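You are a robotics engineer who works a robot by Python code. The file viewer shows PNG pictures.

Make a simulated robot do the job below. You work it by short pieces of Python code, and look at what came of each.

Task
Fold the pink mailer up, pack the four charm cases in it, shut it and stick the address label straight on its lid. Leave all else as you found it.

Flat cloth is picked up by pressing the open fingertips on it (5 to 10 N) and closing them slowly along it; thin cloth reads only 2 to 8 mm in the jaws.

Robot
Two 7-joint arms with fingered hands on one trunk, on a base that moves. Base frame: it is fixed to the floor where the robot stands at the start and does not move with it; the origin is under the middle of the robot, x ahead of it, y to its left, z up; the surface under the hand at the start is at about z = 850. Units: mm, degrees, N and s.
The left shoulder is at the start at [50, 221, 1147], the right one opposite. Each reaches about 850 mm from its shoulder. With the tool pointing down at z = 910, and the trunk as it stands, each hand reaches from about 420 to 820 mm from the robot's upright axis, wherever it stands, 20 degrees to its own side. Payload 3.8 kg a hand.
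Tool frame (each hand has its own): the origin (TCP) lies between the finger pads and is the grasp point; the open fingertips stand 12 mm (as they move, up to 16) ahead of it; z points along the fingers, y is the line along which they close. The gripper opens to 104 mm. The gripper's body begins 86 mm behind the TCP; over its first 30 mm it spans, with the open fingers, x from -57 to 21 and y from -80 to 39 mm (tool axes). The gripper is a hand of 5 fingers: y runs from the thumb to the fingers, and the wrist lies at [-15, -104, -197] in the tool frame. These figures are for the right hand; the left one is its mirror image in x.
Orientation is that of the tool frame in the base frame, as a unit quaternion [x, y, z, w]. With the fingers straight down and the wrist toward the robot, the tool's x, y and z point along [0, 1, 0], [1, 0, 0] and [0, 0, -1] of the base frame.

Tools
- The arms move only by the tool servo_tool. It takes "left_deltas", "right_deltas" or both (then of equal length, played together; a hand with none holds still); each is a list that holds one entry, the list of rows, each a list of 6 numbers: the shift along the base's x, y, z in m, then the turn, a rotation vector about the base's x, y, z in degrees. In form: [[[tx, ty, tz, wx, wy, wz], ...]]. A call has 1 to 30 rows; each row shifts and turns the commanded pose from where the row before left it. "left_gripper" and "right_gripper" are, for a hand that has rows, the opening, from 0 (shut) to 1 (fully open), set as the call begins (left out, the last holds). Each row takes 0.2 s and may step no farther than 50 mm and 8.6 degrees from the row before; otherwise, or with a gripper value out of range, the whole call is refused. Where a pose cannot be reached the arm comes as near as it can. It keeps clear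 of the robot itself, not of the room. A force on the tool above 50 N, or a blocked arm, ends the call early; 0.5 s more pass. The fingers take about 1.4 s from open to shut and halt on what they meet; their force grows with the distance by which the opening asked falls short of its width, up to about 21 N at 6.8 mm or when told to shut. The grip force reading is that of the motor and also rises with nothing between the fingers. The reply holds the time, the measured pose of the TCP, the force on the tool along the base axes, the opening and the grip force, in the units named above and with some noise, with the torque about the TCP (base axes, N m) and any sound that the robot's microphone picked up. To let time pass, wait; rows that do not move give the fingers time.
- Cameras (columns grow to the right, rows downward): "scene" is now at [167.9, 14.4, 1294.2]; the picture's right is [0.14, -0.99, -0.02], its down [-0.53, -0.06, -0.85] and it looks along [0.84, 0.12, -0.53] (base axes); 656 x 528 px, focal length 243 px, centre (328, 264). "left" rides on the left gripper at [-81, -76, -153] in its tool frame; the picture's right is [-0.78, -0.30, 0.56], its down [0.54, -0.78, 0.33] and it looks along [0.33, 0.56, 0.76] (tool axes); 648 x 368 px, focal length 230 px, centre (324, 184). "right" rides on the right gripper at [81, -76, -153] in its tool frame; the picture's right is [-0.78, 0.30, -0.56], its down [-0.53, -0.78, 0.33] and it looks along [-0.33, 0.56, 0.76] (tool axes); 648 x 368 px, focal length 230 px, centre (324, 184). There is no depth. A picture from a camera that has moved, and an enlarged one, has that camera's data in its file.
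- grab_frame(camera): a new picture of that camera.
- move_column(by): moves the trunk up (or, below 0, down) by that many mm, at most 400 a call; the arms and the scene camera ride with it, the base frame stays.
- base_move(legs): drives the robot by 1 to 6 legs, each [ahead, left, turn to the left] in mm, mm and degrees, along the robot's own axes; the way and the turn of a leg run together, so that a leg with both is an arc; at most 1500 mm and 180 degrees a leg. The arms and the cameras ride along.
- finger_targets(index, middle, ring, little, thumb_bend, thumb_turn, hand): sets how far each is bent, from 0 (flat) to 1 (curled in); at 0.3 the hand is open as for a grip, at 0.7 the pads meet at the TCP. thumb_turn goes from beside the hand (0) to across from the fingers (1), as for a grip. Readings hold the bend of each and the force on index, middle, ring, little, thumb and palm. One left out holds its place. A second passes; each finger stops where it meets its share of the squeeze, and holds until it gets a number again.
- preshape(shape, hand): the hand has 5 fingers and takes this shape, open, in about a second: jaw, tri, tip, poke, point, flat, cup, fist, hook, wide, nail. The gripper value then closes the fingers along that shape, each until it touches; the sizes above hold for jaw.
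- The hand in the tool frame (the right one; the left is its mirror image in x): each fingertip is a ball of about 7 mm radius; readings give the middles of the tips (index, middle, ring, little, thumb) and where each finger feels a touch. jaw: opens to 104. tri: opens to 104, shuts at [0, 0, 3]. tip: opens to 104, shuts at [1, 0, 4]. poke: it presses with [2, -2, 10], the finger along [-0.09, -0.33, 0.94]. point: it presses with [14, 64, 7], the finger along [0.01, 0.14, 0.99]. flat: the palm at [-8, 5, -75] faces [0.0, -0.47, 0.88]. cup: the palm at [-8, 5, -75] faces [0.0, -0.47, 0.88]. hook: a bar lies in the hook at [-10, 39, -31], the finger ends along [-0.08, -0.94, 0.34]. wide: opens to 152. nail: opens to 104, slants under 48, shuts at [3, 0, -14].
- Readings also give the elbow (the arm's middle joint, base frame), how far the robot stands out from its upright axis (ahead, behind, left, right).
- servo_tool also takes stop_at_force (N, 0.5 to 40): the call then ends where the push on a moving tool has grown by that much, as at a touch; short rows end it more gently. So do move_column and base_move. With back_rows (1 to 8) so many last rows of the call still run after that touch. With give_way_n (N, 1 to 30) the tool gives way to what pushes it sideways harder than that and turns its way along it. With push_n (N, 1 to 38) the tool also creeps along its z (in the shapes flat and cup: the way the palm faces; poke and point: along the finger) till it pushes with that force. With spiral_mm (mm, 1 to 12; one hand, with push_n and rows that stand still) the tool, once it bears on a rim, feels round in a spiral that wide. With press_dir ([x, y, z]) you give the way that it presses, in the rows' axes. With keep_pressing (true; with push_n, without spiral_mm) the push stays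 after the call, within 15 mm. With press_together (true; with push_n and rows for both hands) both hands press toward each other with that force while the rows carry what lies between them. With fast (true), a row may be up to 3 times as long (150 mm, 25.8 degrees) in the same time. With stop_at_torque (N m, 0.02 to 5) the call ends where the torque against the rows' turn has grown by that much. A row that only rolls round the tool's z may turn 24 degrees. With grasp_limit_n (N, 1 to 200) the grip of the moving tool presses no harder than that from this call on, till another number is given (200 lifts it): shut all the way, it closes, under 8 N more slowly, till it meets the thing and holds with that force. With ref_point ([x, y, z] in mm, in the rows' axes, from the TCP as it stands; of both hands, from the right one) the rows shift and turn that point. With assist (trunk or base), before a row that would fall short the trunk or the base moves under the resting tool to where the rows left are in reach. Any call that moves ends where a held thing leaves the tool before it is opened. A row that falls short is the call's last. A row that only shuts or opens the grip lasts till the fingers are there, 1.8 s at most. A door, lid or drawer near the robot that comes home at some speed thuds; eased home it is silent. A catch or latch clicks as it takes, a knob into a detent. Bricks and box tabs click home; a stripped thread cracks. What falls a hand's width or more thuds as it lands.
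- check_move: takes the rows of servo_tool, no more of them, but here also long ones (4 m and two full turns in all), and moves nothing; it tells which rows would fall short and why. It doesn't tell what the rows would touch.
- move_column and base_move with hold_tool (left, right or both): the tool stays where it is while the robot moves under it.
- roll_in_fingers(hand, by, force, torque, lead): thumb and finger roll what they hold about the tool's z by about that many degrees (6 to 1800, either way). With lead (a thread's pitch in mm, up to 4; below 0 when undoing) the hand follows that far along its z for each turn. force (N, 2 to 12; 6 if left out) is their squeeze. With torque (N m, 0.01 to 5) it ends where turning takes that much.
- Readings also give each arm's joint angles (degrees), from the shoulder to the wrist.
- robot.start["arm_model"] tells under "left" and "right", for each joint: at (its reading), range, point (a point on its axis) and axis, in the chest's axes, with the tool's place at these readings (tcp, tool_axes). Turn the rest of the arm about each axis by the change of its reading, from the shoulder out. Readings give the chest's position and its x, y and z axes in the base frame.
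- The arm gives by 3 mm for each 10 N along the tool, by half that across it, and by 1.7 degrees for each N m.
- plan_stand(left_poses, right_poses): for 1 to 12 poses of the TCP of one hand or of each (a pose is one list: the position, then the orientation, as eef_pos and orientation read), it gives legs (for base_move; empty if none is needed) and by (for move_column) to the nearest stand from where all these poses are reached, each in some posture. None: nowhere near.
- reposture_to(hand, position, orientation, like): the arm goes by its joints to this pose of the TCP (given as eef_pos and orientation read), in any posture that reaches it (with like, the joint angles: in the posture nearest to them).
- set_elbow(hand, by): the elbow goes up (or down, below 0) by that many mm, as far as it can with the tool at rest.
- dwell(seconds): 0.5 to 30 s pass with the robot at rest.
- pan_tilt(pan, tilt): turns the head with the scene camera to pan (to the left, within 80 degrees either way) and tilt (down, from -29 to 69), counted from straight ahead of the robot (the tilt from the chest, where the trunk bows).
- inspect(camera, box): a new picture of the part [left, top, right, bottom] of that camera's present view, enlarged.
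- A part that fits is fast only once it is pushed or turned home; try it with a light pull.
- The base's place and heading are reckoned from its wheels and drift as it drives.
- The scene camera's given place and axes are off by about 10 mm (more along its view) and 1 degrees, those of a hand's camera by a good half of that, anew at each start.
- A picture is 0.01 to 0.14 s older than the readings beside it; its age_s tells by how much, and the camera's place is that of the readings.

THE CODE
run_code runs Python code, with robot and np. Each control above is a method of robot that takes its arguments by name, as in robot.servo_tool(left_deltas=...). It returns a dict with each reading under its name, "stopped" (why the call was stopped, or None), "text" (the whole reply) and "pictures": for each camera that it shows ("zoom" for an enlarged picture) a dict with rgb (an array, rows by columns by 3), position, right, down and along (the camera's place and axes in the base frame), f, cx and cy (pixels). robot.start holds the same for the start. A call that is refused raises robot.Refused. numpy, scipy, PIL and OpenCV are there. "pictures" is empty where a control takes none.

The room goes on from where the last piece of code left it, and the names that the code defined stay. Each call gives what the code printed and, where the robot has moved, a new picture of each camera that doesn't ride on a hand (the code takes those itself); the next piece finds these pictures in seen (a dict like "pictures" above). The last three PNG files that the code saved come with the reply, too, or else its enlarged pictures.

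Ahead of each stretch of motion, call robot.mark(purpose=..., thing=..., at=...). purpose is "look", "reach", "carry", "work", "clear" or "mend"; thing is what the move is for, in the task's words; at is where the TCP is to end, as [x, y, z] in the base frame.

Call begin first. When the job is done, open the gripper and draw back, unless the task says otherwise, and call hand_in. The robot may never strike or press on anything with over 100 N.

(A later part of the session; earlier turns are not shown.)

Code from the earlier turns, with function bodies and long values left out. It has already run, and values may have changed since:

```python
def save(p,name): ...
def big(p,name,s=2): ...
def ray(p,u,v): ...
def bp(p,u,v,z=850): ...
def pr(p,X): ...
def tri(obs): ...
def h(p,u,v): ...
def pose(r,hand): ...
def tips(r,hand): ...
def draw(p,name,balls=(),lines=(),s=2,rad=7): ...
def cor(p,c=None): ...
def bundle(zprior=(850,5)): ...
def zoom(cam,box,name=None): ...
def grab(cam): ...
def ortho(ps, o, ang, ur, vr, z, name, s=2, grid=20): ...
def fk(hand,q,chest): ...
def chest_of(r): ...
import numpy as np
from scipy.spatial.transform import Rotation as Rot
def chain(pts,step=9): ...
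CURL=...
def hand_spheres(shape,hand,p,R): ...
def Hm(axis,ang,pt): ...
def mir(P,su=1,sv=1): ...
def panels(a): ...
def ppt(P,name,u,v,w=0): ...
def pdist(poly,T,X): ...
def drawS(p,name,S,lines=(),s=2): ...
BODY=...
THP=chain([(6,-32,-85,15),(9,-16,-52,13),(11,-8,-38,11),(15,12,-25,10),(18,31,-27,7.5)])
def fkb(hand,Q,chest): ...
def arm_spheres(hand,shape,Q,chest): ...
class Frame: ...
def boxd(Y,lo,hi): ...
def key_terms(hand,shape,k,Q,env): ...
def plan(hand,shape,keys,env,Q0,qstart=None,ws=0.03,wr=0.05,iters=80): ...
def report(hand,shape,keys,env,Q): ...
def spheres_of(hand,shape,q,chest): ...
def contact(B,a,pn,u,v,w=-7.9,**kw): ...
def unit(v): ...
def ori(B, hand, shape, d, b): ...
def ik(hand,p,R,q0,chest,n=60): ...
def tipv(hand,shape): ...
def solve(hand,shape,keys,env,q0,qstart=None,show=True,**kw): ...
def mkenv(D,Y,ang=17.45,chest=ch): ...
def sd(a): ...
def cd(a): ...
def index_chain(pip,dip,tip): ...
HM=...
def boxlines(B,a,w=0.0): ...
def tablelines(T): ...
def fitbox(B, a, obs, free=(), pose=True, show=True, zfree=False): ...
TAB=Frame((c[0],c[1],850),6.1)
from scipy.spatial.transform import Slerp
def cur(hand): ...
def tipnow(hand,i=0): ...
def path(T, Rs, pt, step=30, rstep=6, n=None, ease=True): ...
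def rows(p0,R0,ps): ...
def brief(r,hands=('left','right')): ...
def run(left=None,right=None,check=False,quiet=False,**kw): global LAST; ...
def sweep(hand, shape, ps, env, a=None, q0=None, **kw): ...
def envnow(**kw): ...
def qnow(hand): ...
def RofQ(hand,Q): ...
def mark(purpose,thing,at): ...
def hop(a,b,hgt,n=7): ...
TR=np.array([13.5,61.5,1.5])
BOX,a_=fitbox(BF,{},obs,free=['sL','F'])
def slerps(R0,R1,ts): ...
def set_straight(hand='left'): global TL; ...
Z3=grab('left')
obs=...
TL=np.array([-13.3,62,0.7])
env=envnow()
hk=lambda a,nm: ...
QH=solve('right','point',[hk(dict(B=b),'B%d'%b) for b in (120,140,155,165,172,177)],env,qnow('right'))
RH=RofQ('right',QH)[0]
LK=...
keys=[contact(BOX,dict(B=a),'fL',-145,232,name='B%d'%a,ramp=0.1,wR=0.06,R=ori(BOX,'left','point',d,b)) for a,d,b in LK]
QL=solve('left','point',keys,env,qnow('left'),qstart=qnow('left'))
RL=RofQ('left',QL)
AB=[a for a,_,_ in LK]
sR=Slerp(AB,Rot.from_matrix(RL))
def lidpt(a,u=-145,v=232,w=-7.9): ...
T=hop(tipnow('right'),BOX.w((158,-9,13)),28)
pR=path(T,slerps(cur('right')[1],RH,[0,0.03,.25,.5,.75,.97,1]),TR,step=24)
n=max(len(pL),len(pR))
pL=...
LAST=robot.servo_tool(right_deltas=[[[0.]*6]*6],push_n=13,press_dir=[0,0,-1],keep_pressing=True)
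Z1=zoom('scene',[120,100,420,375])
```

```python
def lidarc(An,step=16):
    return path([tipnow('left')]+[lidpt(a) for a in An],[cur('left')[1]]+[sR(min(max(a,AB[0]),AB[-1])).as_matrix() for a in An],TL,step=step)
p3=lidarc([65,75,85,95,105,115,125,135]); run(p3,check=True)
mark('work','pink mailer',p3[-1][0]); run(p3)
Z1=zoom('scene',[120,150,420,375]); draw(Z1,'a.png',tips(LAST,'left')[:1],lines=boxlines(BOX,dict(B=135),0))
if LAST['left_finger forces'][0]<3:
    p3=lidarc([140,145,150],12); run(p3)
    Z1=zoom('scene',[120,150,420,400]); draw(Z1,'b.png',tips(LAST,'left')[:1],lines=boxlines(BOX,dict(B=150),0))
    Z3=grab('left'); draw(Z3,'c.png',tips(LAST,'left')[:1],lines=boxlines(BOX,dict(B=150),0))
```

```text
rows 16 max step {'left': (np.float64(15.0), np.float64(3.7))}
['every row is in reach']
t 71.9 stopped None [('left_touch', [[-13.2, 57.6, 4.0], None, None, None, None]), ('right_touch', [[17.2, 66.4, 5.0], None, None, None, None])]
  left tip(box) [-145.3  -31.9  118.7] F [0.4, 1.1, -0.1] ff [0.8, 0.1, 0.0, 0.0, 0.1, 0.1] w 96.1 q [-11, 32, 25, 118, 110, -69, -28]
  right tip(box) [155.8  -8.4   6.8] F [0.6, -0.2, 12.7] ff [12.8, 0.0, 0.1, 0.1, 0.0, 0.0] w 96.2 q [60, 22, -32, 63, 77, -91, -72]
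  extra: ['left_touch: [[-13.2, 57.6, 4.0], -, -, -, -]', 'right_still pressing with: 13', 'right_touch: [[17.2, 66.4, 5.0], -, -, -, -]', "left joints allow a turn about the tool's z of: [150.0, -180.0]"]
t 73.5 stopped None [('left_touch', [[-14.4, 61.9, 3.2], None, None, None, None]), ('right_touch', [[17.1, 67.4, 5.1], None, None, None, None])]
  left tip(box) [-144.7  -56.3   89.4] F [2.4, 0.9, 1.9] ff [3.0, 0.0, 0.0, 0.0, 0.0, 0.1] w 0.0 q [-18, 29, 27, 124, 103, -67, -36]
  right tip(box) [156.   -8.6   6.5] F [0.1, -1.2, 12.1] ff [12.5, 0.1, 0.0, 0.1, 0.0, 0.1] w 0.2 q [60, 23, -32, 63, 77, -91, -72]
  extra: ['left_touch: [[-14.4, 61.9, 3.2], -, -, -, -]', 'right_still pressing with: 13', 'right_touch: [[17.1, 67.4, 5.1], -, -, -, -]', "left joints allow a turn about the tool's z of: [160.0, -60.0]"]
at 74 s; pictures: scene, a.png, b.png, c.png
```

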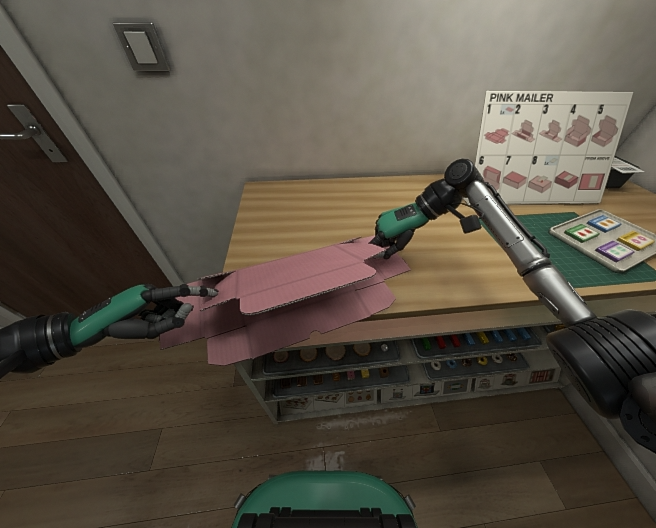

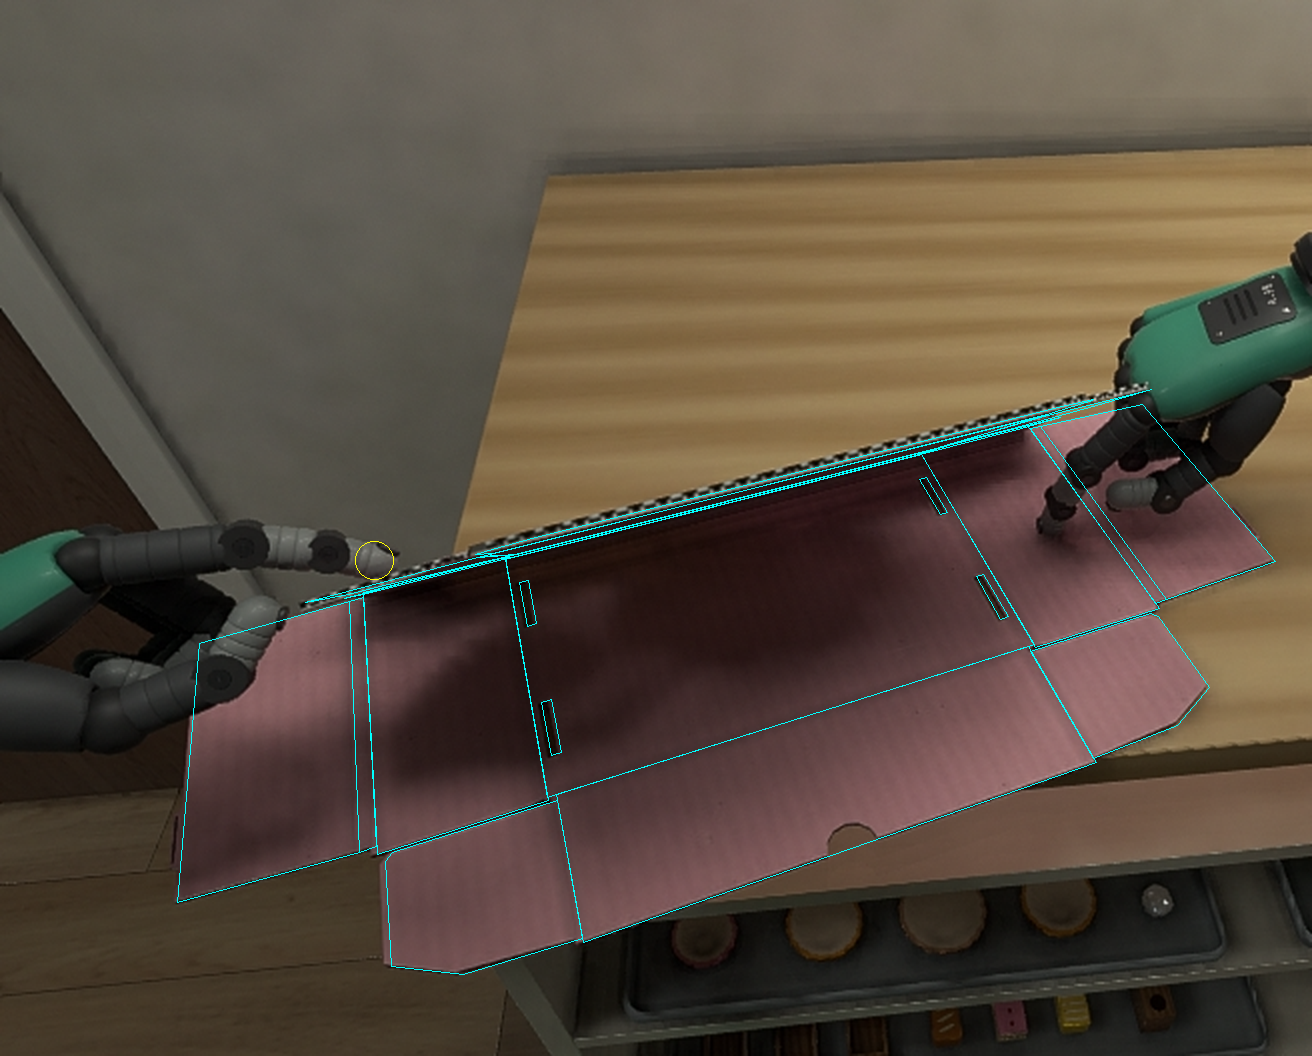

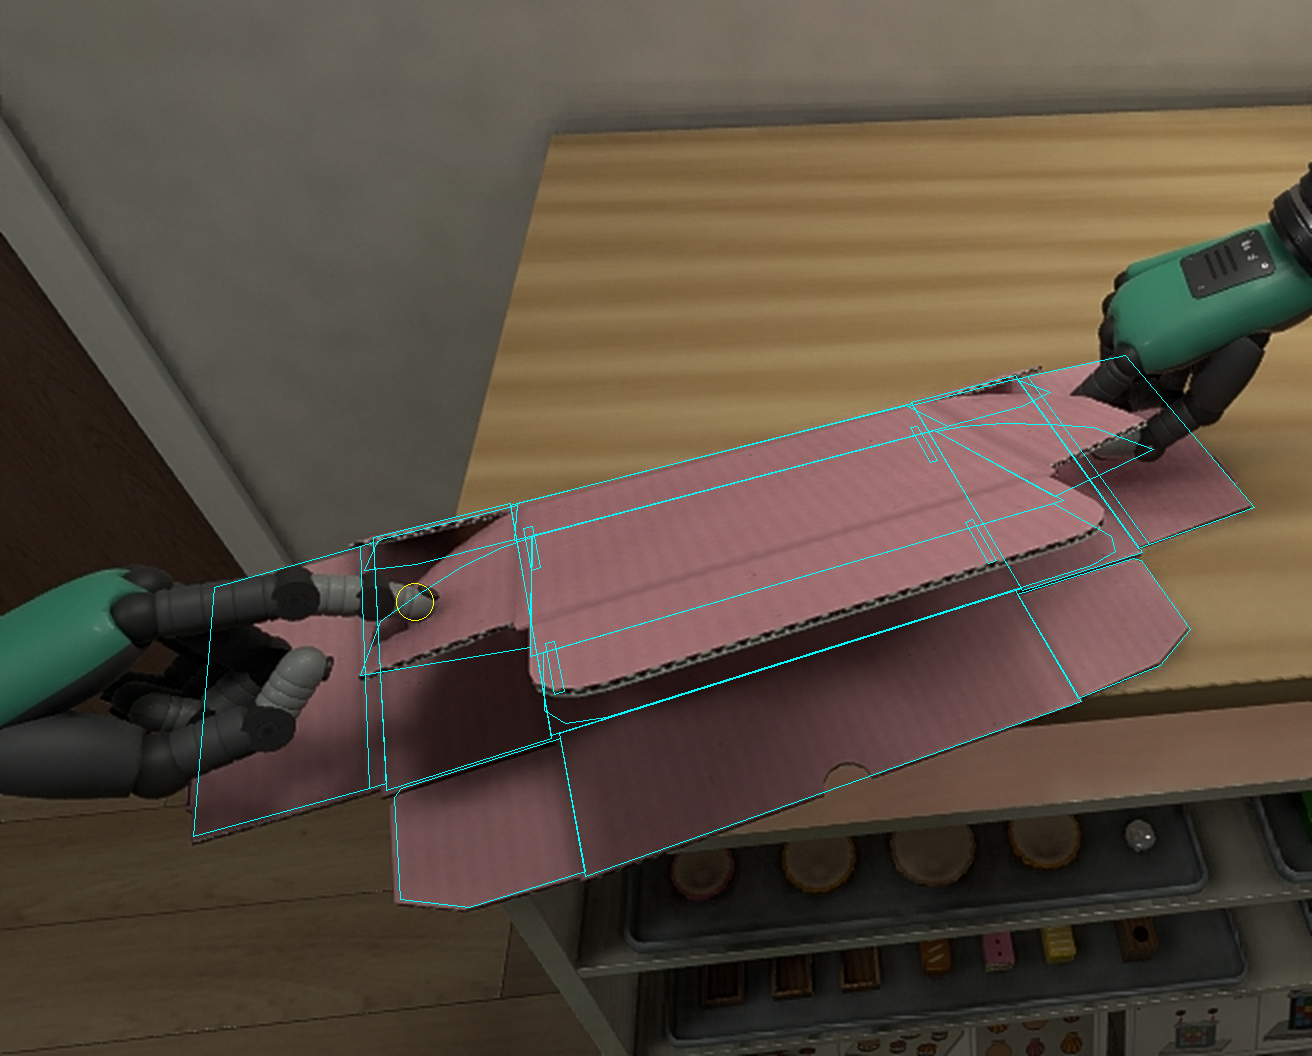

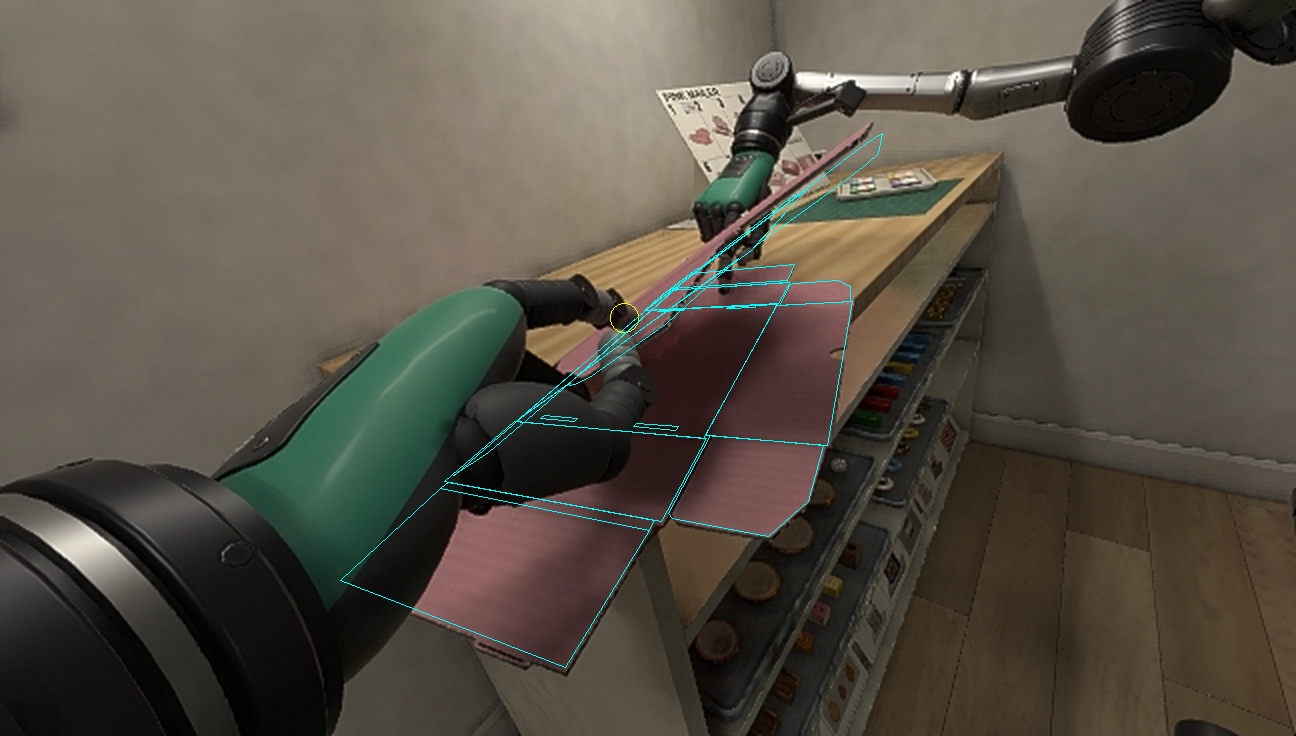

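```python
for i in range(4):
    LAST=robot.dwell(seconds=2); print(LAST['t'],LAST['left_mean force'],LAST['left_finger forces'][0],BOX.l(tipnow('left')),LAST['right_mean force'])
Z1=zoom('scene',[120,150,420,400]); draw(Z1,'b.png',tips(LAST,'left')[:1],lines=boxlines(BOX,dict(B=135,lid=17,fL=8),0))
```

```text
75.5 [1.86, 0.07, 2.51] 2.7 [-145.7  -58.    87.5] [-0.28, -0.13, 12.23]
77.5 [1.66, 0.15, 2.61] 2.6 [-146.2  -58.    86.6] [-0.34, 0.33, 12.37]
79.5 [1.52, 0.48, 2.23] 2.5 [-145.5  -58.1   86.6] [0.03, 0.69, 12.39]
81.5 [1.05, 0.6, 2.16] 2.2 [-146.2  -58.    86.8] [0.12, 0.11, 12.47]
at 82 s; pictures: scene, b.png
```

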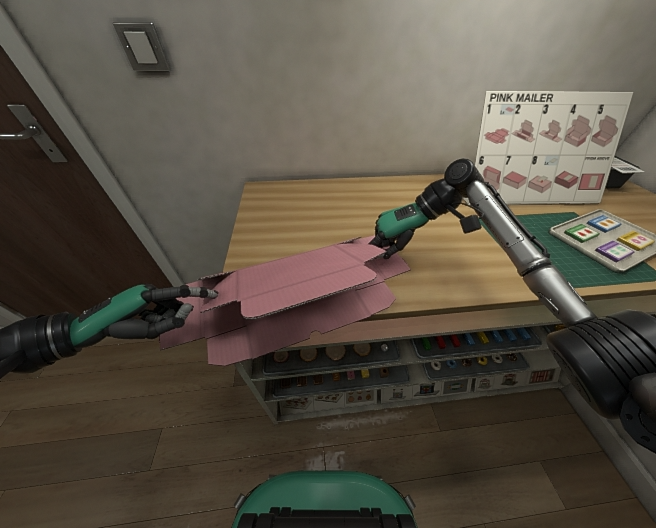

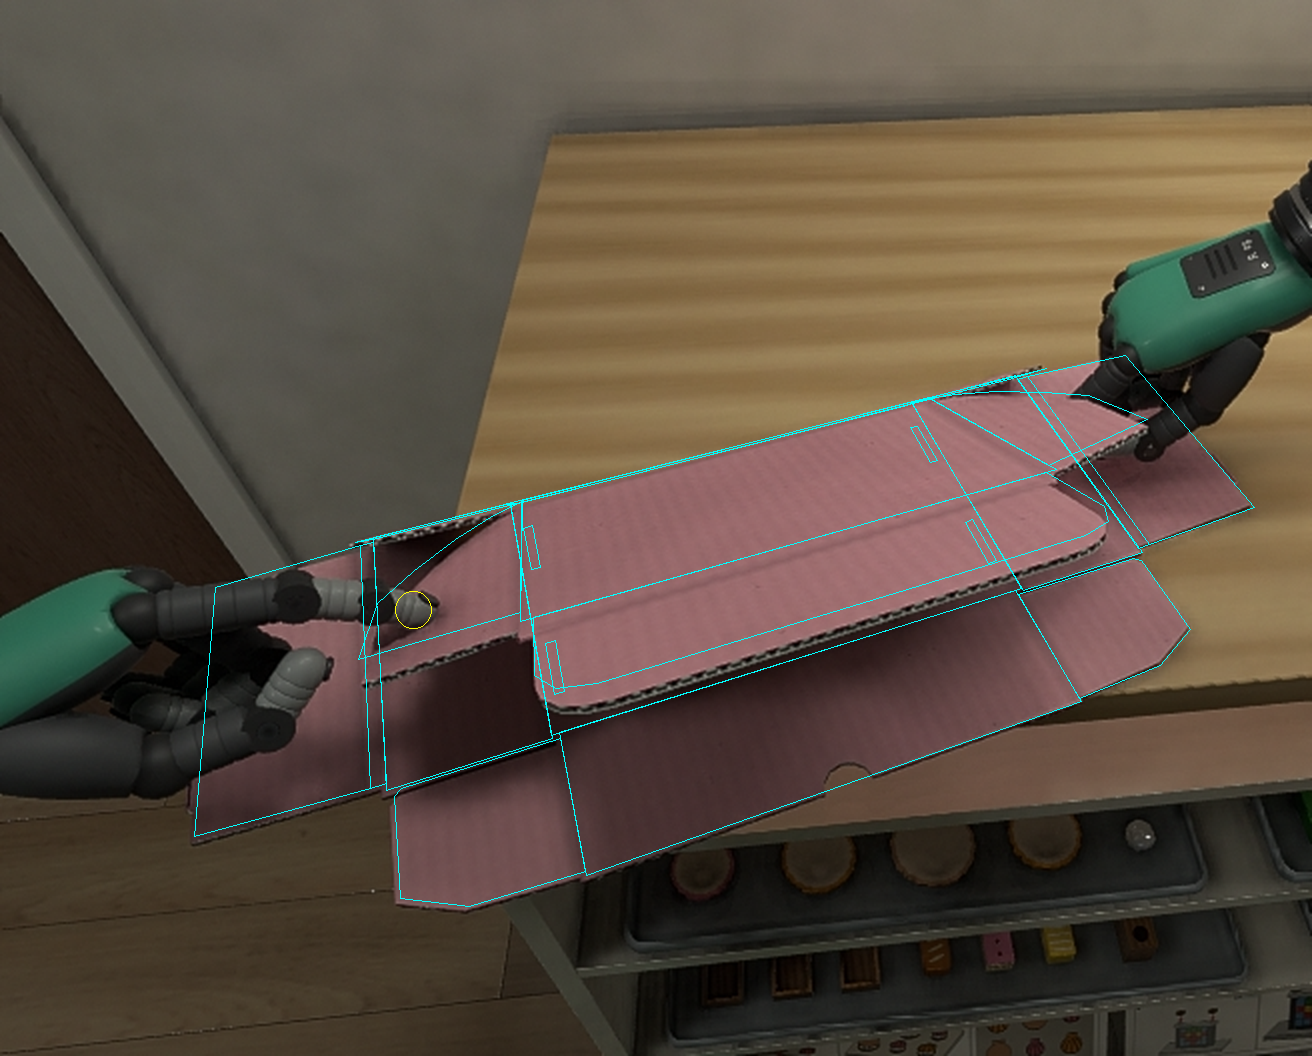

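```python
mark('clear','pink mailer',lidpt(70))
for An in ([145,138,130],[120,110],[100,92],[84,76]):
    run(lidarc(An,16),quiet=True); print(An[-1],LAST['t'],LAST['left_finger forces'][0],BOX.l(tipnow('left')))
    if LAST['left_finger forces'][0]<0.2: break
Z1=zoom('scene',[120,100,420,375]); draw(Z1,'a.png',tips(LAST,'left')[:1],lines=boxlines(BOX,dict(B=75,lid=9),0))
Z3=grab('left'); draw(Z3,'b.png',tips(LAST,'left')[:1],lines=boxlines(BOX,dict(B=75,lid=9),0))
```

```text
130 83.8 0.6 [-143.4  -22.4  126.5]
110 85.6 0.3 [-145.4   27.9  152.8]
92 87.1 0.1 [-146.7   77.5  158.2]
at 87 s; pictures: scene, a.png, b.png
```

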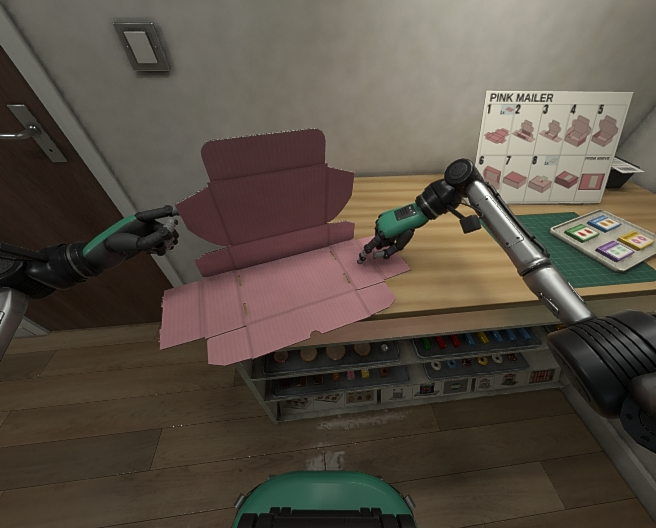

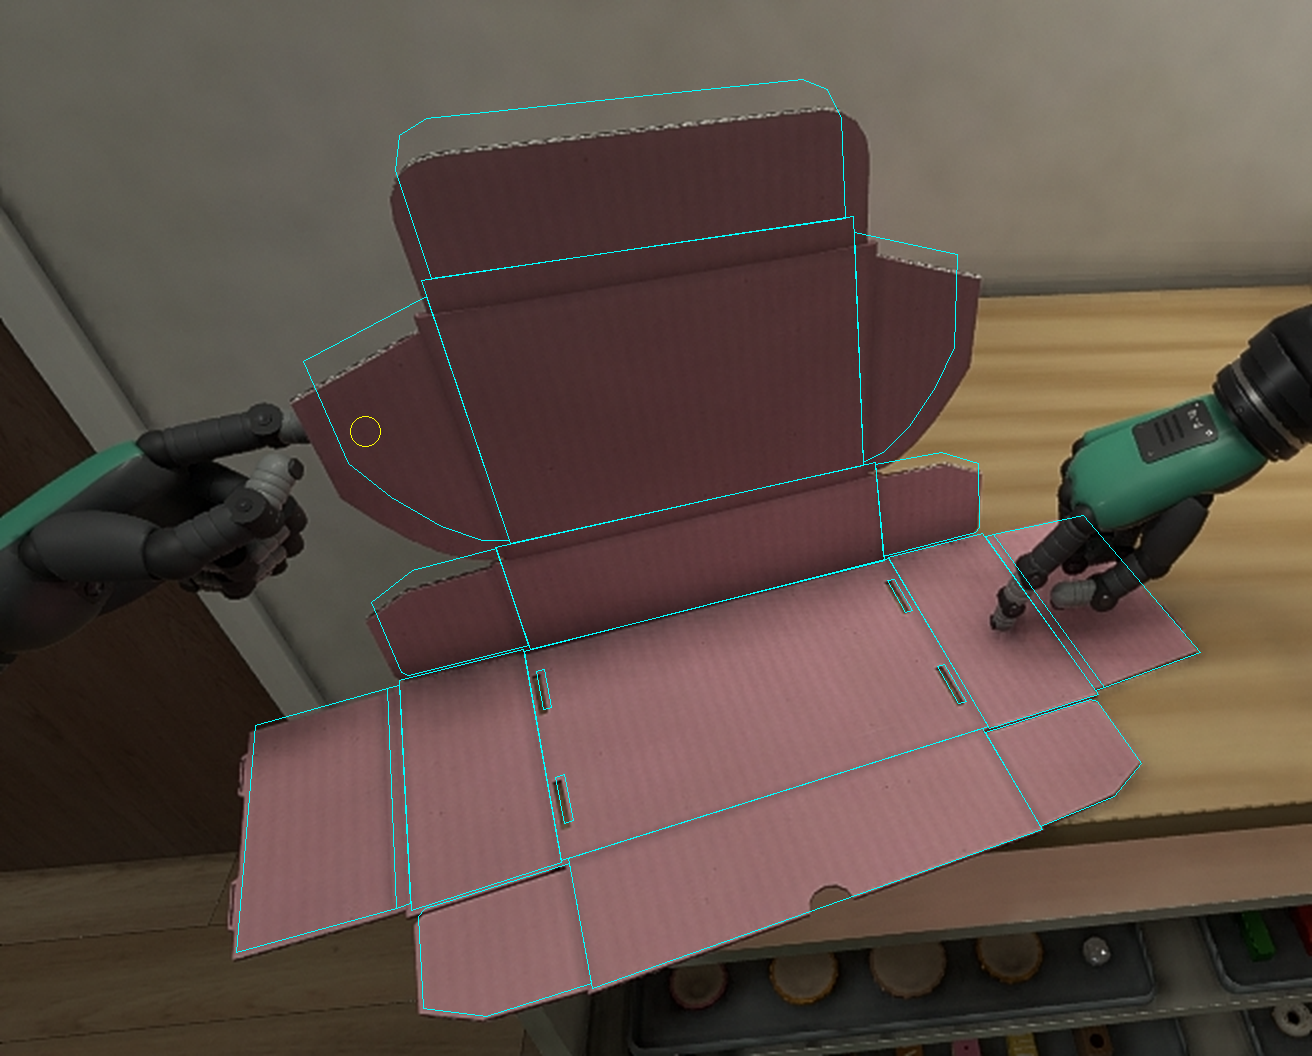

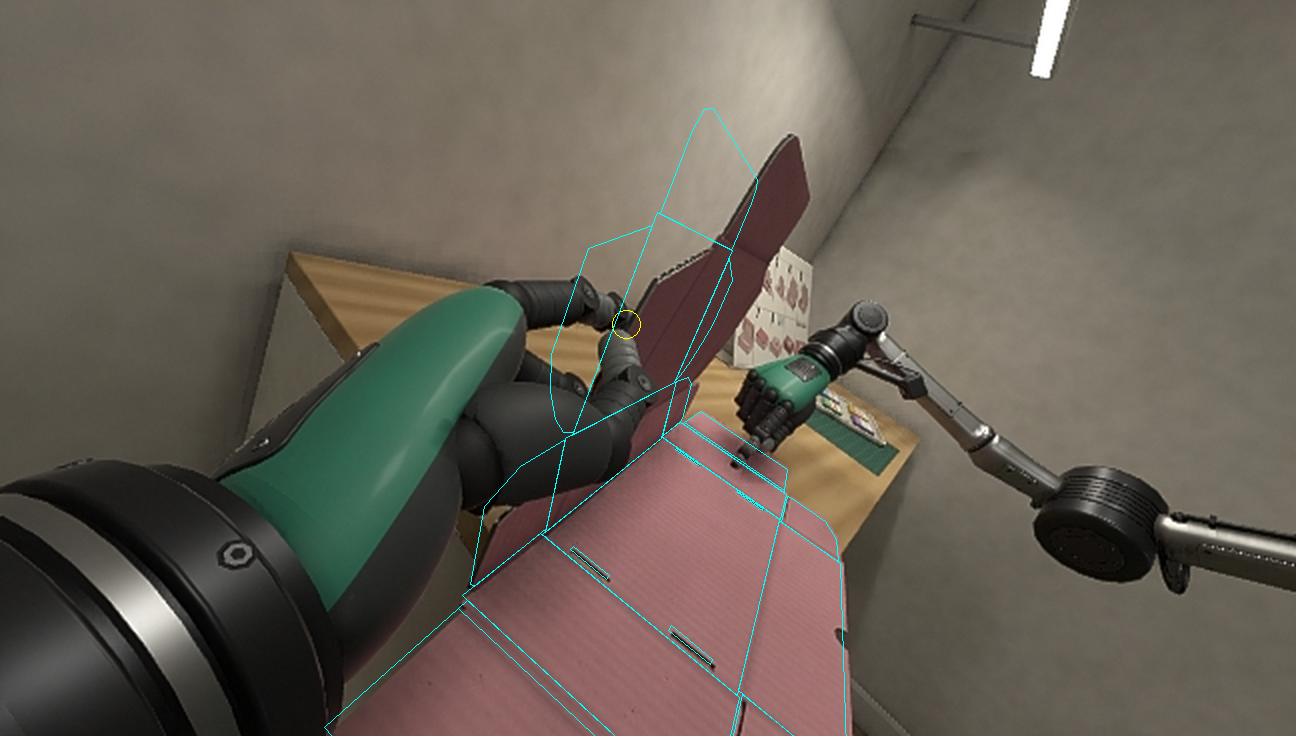

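```python
run(lidarc([85,77],14)); 
Z1=zoom('scene',[120,100,420,375]); draw(Z1,'a.png',tips(LAST,'left')[:1],lines=boxlines(BOX,dict(B=85,lid=3),0))
Z3=grab('left'); draw(Z3,'b.png',tips(LAST,'left')[:1],lines=boxlines(BOX,dict(B=85,lid=3),0))
```

```text
t 88.5 stopped None [('right_touch', [[17.1, 65.4, 6.0], None, None, None, None])]
  left tip(box) [-144.3  113.9  152.1] F [0.8, 0.2, -0.7] ff [0.0, 0.1, 0.0, 0.1, 0.0, 0.1] w 95.9 q [18, 34, 10, 85, 122, -70, -8]
  right tip(box) [156.5  -7.7   7.1] F [0.3, 0.1, 11.9] ff [12.7, 0.0, 0.1, 0.1, 0.0, 0.0] w 0.0 q [60, 23, -32, 64, 77, -91, -72]
  extra: ['right_still pressing with: 13', 'right_touch: [[17.1, 65.4, 6.0], -, -, -, -]', "left joints allow a turn about the tool's z of: [70.0, -140.0]"]
at 89 s; pictures: scene, a.png, b.png
```

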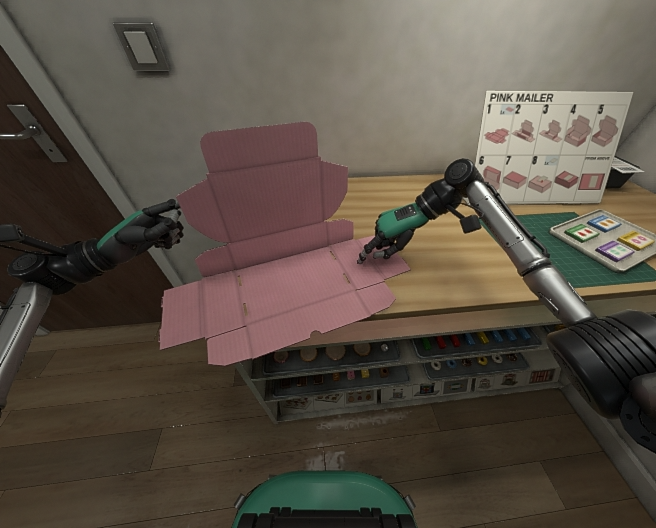

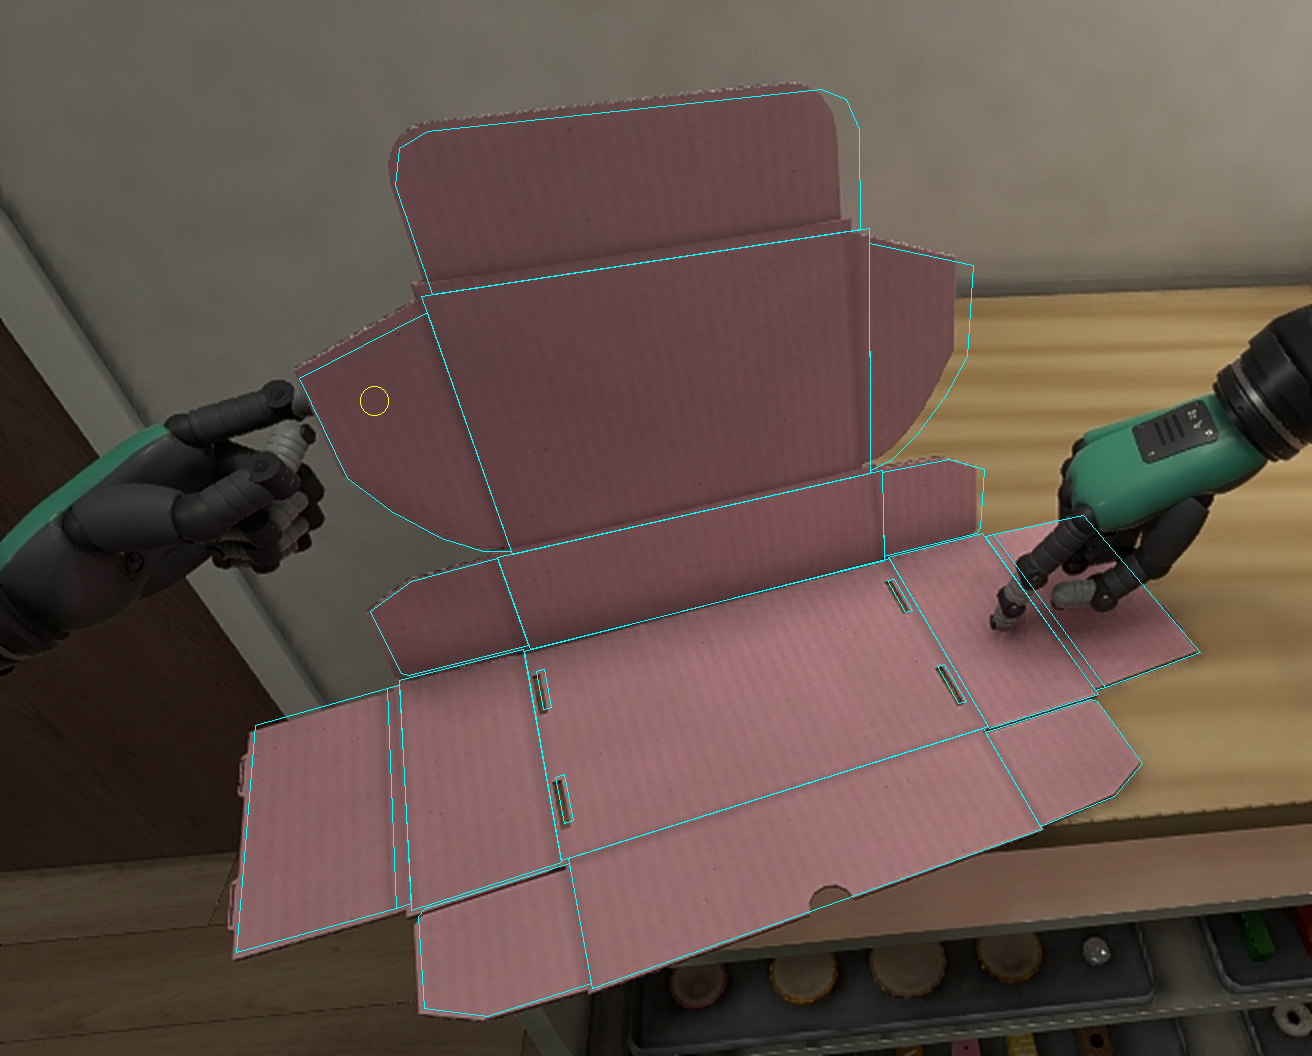

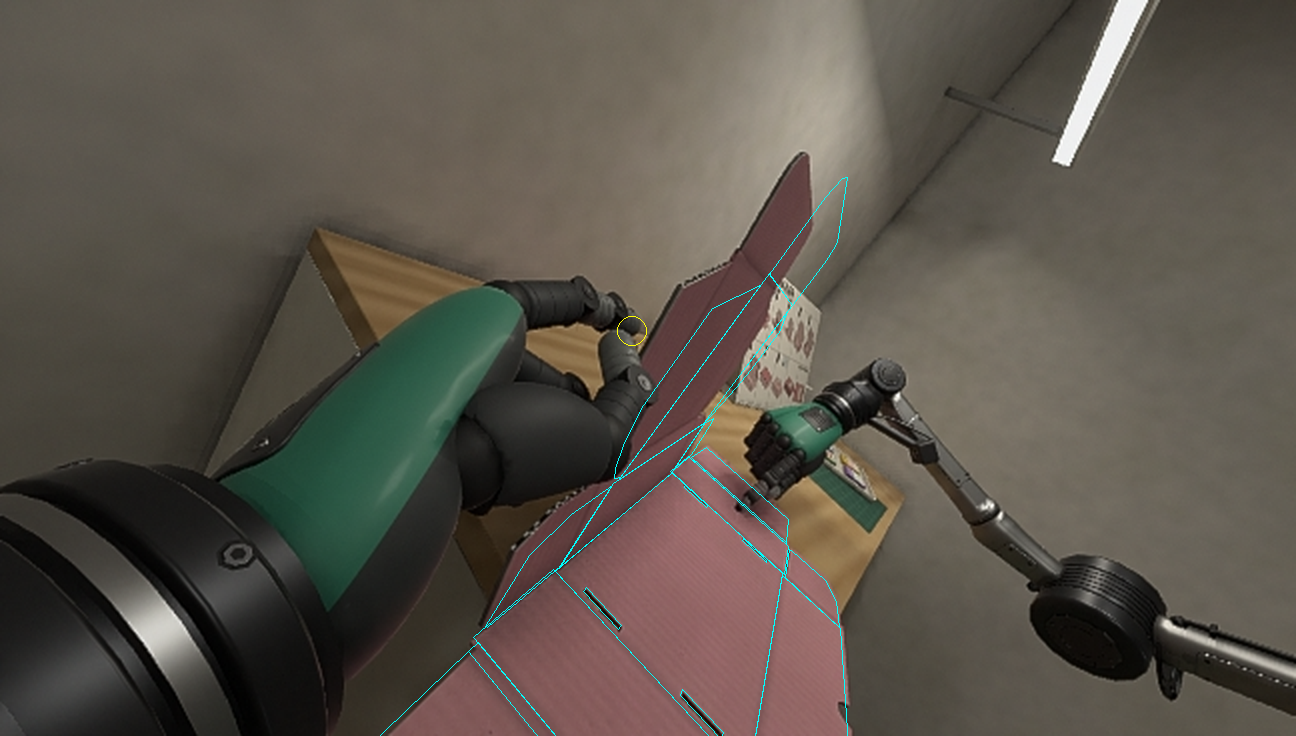

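```python
obs=[(Z1,954,258,'fR',164,260,.85),(Z1,367,611,'eBL',-182,126,.85),(Z1,977,467,'eBR',182,126,.85),(Z1,850,219,'lid',104.5,287.5,.85),(Z1,412,285,'lid',-104.5,287.5,.85),(Z1,294,371,'fL',-164,260,.85),(Z3,679,284,'fL',-164,260,0),(Z3,737,251,'lid',-104.5,287.5,0),(Z1,495,556,'B',-112.5,142,.85),
(Z1,234,958,'iL',-258.5,-69,.85),(Z1,252,731,'iL',-258.5,69,.85),(Z1,591,992,'F',-112.5,-143,.85),(Z1,1142,765,'eFR',182,-126,.85),(Z1,1199,653,'iR',258.5,-69,.85)]
BOX,AN=fitbox(BOX,dict(B=80,lid=0),obs,free=['B','lid','fL'])
LAST=robot.dwell(seconds=3); print(LAST['left_finger forces'])
Z1=zoom('scene',[120,100,420,375]); draw(Z1,'a.png',tips(LAST,'left')[:1],lines=boxlines(BOX,AN,0))
Z3=grab('left'); draw(Z3,'b.png',tips(LAST,'left')[:1],lines=boxlines(BOX,AN,0))
```

```text
box [430.  571.8 850.8] 21.93 {'B': 78.3, 'lid': 4.2, 'fL': 0.4} res [1.4 0.5 0.5 0.5 1.4 2.2 2.4 2.1 1.7 0.9 0.9 0.7 0.5 0.6]
[0.0, 0.0, 0.1, 0.1, 0.0, 0.0]
at 92 s; pictures: scene, a.png, b.png
```

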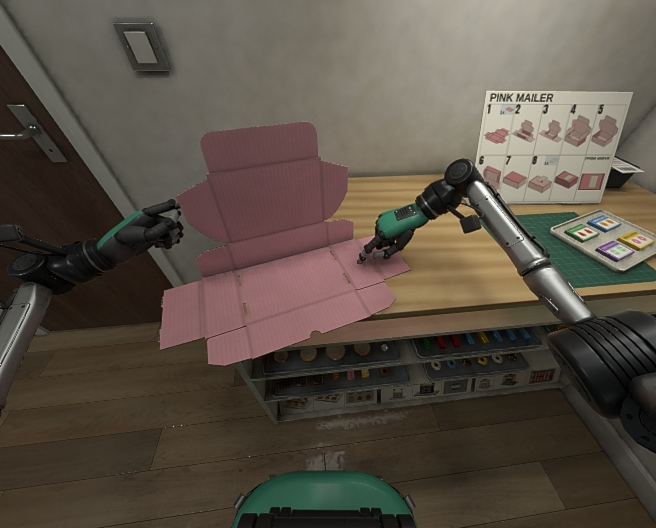

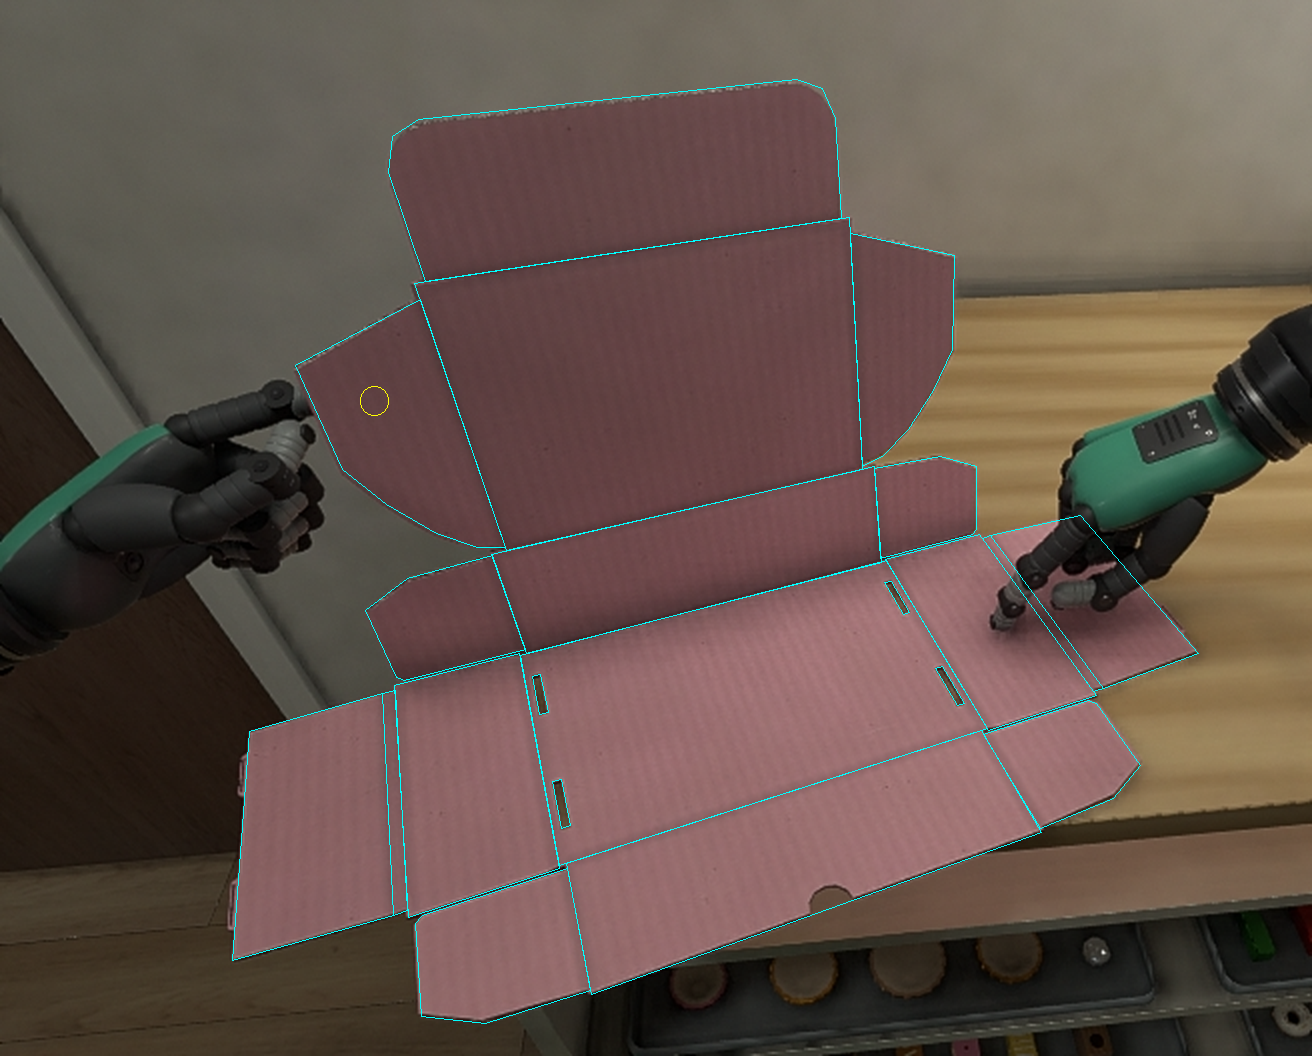

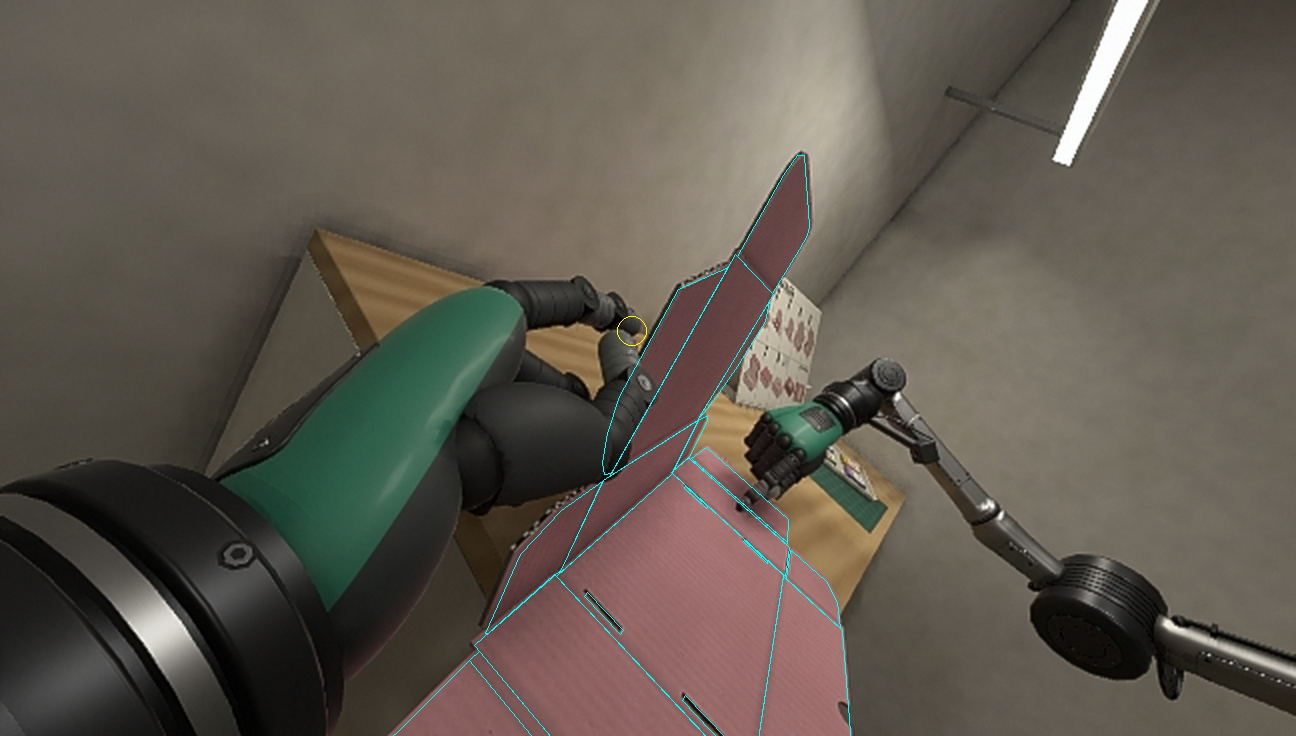

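```python
p3=lidarc([85,95,105,115,125,135]); mark('work','pink mailer',p3[-1][0]); run(p3)
for i in range(5):
    LAST=robot.dwell(seconds=3); print(LAST['t'],LAST['left_mean force'],LAST['left_finger forces'][0],BOX.l(tipnow('left')))
```

```text
t 94.4 stopped None [('left_touch', [[-14.9, 58.3, 3.7], None, None, None, None]), ('right_touch', [[16.2, 65.6, 5.7], None, None, None, None])]
  left tip(box) [-145.4  -29.6  119.1] F [0.2, 0.2, 1.3] ff [0.7, 0.0, 0.1, 0.1, 0.0, 0.1] w 0.0 q [-11, 32, 25, 117, 110, -69, -29]
  right tip(box) [159.6  -8.2   6.1] F [0.2, -0.2, 14.1] ff [14.0, 0.0, 0.0, 0.0, 0.0, 0.0] w 0.0 q [60, 22, -32, 63, 77, -90, -72]
  extra: ['left_touch: [[-14.9, 58.3, 3.7], -, -, -, -]', 'right_still pressing with: 13', 'right_touch: [[16.2, 65.6, 5.7], -, -, -, -]', "left joints allow a turn about the tool's z of: [150.0, -110.0]"]
97.4 [0.23, 0.18, 0.37] 0.5 [-145.   -28.8  118.1]
100.4 [0.44, 0.18, 0.61] 0.6 [-145.8  -29.6  118.9]
103.4 [0.62, 0.03, 0.55] 0.7 [-145.2  -29.8  118.7]
106.4 [0.45, -0.07, 0.4] 0.6 [-145.4  -29.2  118.8]
109.4 [0.36, 0.09, 0.38] 0.8 [-145.6  -29.4  117.8]
at 109 s; pictures: scene
```

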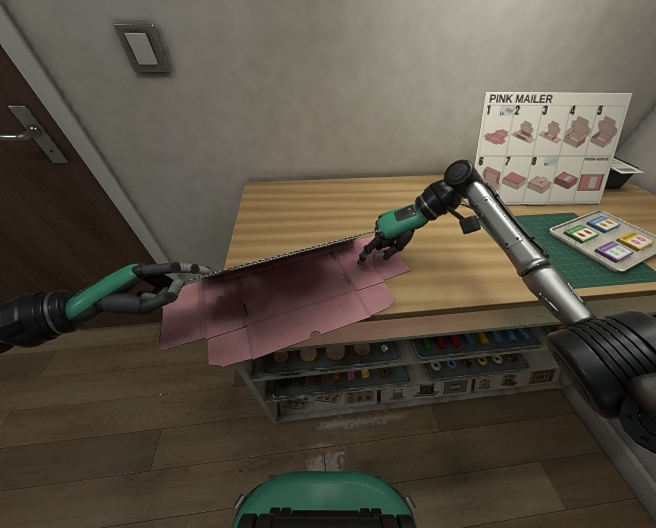

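```python
p3=lidarc([125,112,100,88,78,73],22); T_=[lidpt(73),lidpt(73,-175,225,-10),lidpt(73,-215,205,-8)]
p3=path([tipnow('left')]+[lidpt(a) for a in (125,112,100,88,78)]+T_,[cur('left')[1]]+[sR(a).as_matrix() for a in (125,112,100,88,78,73,73,73)],TL,step=20)
mark('clear','pink mailer',p3[-1][0]); run(p3)
Z1=zoom('scene',[120,100,420,375]); draw(Z1,'a.png',tips(LAST,'left')[:1],lines=boxlines(BOX,AN,0))
def chest_at(x,y,hd):
    cp,cR=chest_of(LAST); x0,y0,h0=LAST['robot x, y, heading']; Rz=Rot.from_euler('z',hd-h0,degrees=True).as_matrix()
    return Rz@(cp-[x0,y0,0])+[x,y,0],Rz@cR
def stand(D,Y,rel):
    hd=BOX.ang-rel; return BOX.o[0]-D*cd(hd)+Y*sd(hd),BOX.o[1]-D*sd(hd)-Y*cd(hd),hd
A0_=dict(B=78,lid=4)
def tasks(env):
    B=env['box']
    hk=lambda a,nm: contact(B,{**A0_,**a},'base',15,-2,7.5,name=nm,ws=30,R=ori(B,'right','point',(-.42,.12,-1),(-1,0.3,1)),wR=0.06,margin=9)
    QH=solve('right','point',[hk(dict(F=f),'F%d'%f) for f in (110,125,136)]+[hk(dict(F=85,B=92),'B92')],env,qnow('right'))
    env=dict(env,other=spheres_of('right','point',QH[0],env['chest']))
    FK_=((0,(.7,.7,.25),(-.3,.3,1)),(20,(.7,.7,.1),(-.4,.4,1)),(45,(.7,.7,-.1),(-.5,.5,1)),(90,(.7,.6,-.4),(-.4,.8,1)),(135,(.7,.45,-.65),(0,1,1)))
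    keys=[contact(B,{**A0_,'F':a},'F',-65,-131,name='F%d'%a,ramp=0.1,wR=0.04,R=ori(B,'left','point',d,b)) for a,d,b in FK_]
    QF=solve('left','point',keys,env,qnow('left'))
    return QH,QF
for D,Y,rel in ((590,0,10),(620,0,0)):
    s_=stand(D,Y,rel); print('=====',np.round(s_,1)); tasks(dict(chest=chest_at(*s_),box=BOX,table=TAB))
```

```text
t 112.8 stopped None [('right_touch', [[16.9, 65.9, 5.2], None, None, None, None])]
  left tip(box) [-215.5  120.1  123.7] F [-0.8, -0.3, 0.1] ff [0.0, 0.1, 0.0, 0.0, 0.0, 0.0] w 0.0 q [15, 37, 15, 76, 127, -79, -14]
  right tip(box) [158.9  -7.1   6.8] F [0.2, 0.9, 12.1] ff [12.8, 0.0, 0.0, 0.1, 0.0, 0.1] w 0.2 q [60, 22, -32, 63, 77, -91, -72]
  extra: ['right_still pressing with: 13', 'right_touch: [[16.9, 65.9, 5.2], -, -, -, -]', "left joints allow a turn about the tool's z of: [50.0, -130.0]"]
===== [-147.3  449.9   11.9]
right point cost 10.6
F110     [82, 22, -73, 52, 107, -73, -80] tip [15, -2, 7] z [-0.01, 0.11, -0.99] y [-1.0, 0.01, 0.01] base:13 table:15 B:27
F125     [82, 22, -73, 52, 107, -73, -80] tip [15, -2, 7] z [-0.01, 0.11, -0.99] y [-1.0, 0.0, 0.01] base:13 table:15 F:17
F136     [82, 22, -73, 52, 107, -73, -80] tip [15, -2, 7] z [-0.0, 0.11, -0.99] y [-1.0, 0.0, 0.01] F:8 base:13 table:15
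B92      [82, 22, -73, 52, 107, -73, -80] tip [15, -2, 8] z [-0.01, 0.11, -0.99] y [-1.0, 0.0, 0.01] lid:8 fR:11 base:13
left point cost 8.8
F0       [-18, 6, -10, 101, 146, -36, -117] tip [-65, -131, -8] z [0.81, 0.49, -0.32] y [-0.01, 0.56, 0.83] F:1 eFL:14 table:45
F20      [-19, 11, -12, 108, 146, -28, -111] tip [-65, -130, 12] z [0.82, 0.45, -0.35] y [0.01, 0.61, 0.79] F:4 eFL:16 table:46
F45      [-17, 18, -15, 114, 145, -19, -102] tip [-65, -120, 35] z [0.83, 0.39, -0.39] y [0.03, 0.66, 0.75] F:7 eFL:19 table:47
F90      [-6, 37, -28, 128, 146, 21, -90] tip [-65, -82, 57] z [0.69, 0.43, -0.59] y [0.02, 0.8, 0.61] F:11 eFL:30 sL:39
F135     [9, 41, -39, 124, 146, 34, -86] tip [-65, -39, 46] z [0.58, 0.48, -0.66] y [0.01, 0.8, 0.59] eFL:10 sL:11 F:11
===== [-145.2  340.3   21.9]
right point cost 10.5
F110     [83, 23, -77, 53, 107, -66, -71] tip [15, -2, 7] z [-0.0, 0.11, -0.99] y [-1.0, 0.01, 0.0] base:13 table:15 B:27
F125     [83, 23, -77, 53, 107, -66, -71] tip [15, -2, 7] z [0.0, 0.11, -0.99] y [-1.0, 0.0, 0.0] base:13 table:15 F:17
F136     [83, 23, -77, 53, 107, -66, -72] tip [15, -2, 7] z [0.0, 0.11, -0.99] y [-1.0, 0.0, 0.0] F:8 base:13 table:15
B92      [83, 23, -77, 53, 107, -66, -71] tip [15, -2, 8] z [-0.0, 0.11, -0.99] y [-1.0, 0.0, 0.0] lid:8 fR:11 base:13
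left point cost 8.6
F0       [-8, 16, -11, 96, 146, -36, -105] tip [-65, -131, -8] z [0.78, 0.52, -0.35] y [-0.03, 0.59, 0.81] F:1 eFL:16 table:46
F20      [-9, 22, -13, 102, 146, -29, -99] tip [-65, -130, 12] z [0.79, 0.48, -0.38] y [-0.01, 0.63, 0.77] F:4 eFL:18 table:46
F45      [-6, 31, -17, 109, 146, -19, -90] tip [-65, -120, 35] z [0.79, 0.43, -0.43] y [0.02, 0.69, 0.72] F:7 eFL:21 table:48
F90      [8, 47, -35, 121, 146, 19, -77] tip [-65, -82, 57] z [0.62, 0.51, -0.6] y [-0.05, 0.79, 0.61] F:12 eFL:33 sL:45
F135     [23, 49, -47, 114, 146, 22, -74] tip [-65, -39, 46] z [0.55, 0.52, -0.65] y [-0.0, 0.78, 0.63] eFL:10 sL:11 F:11
at 113 s; pictures: scene, a.png
```

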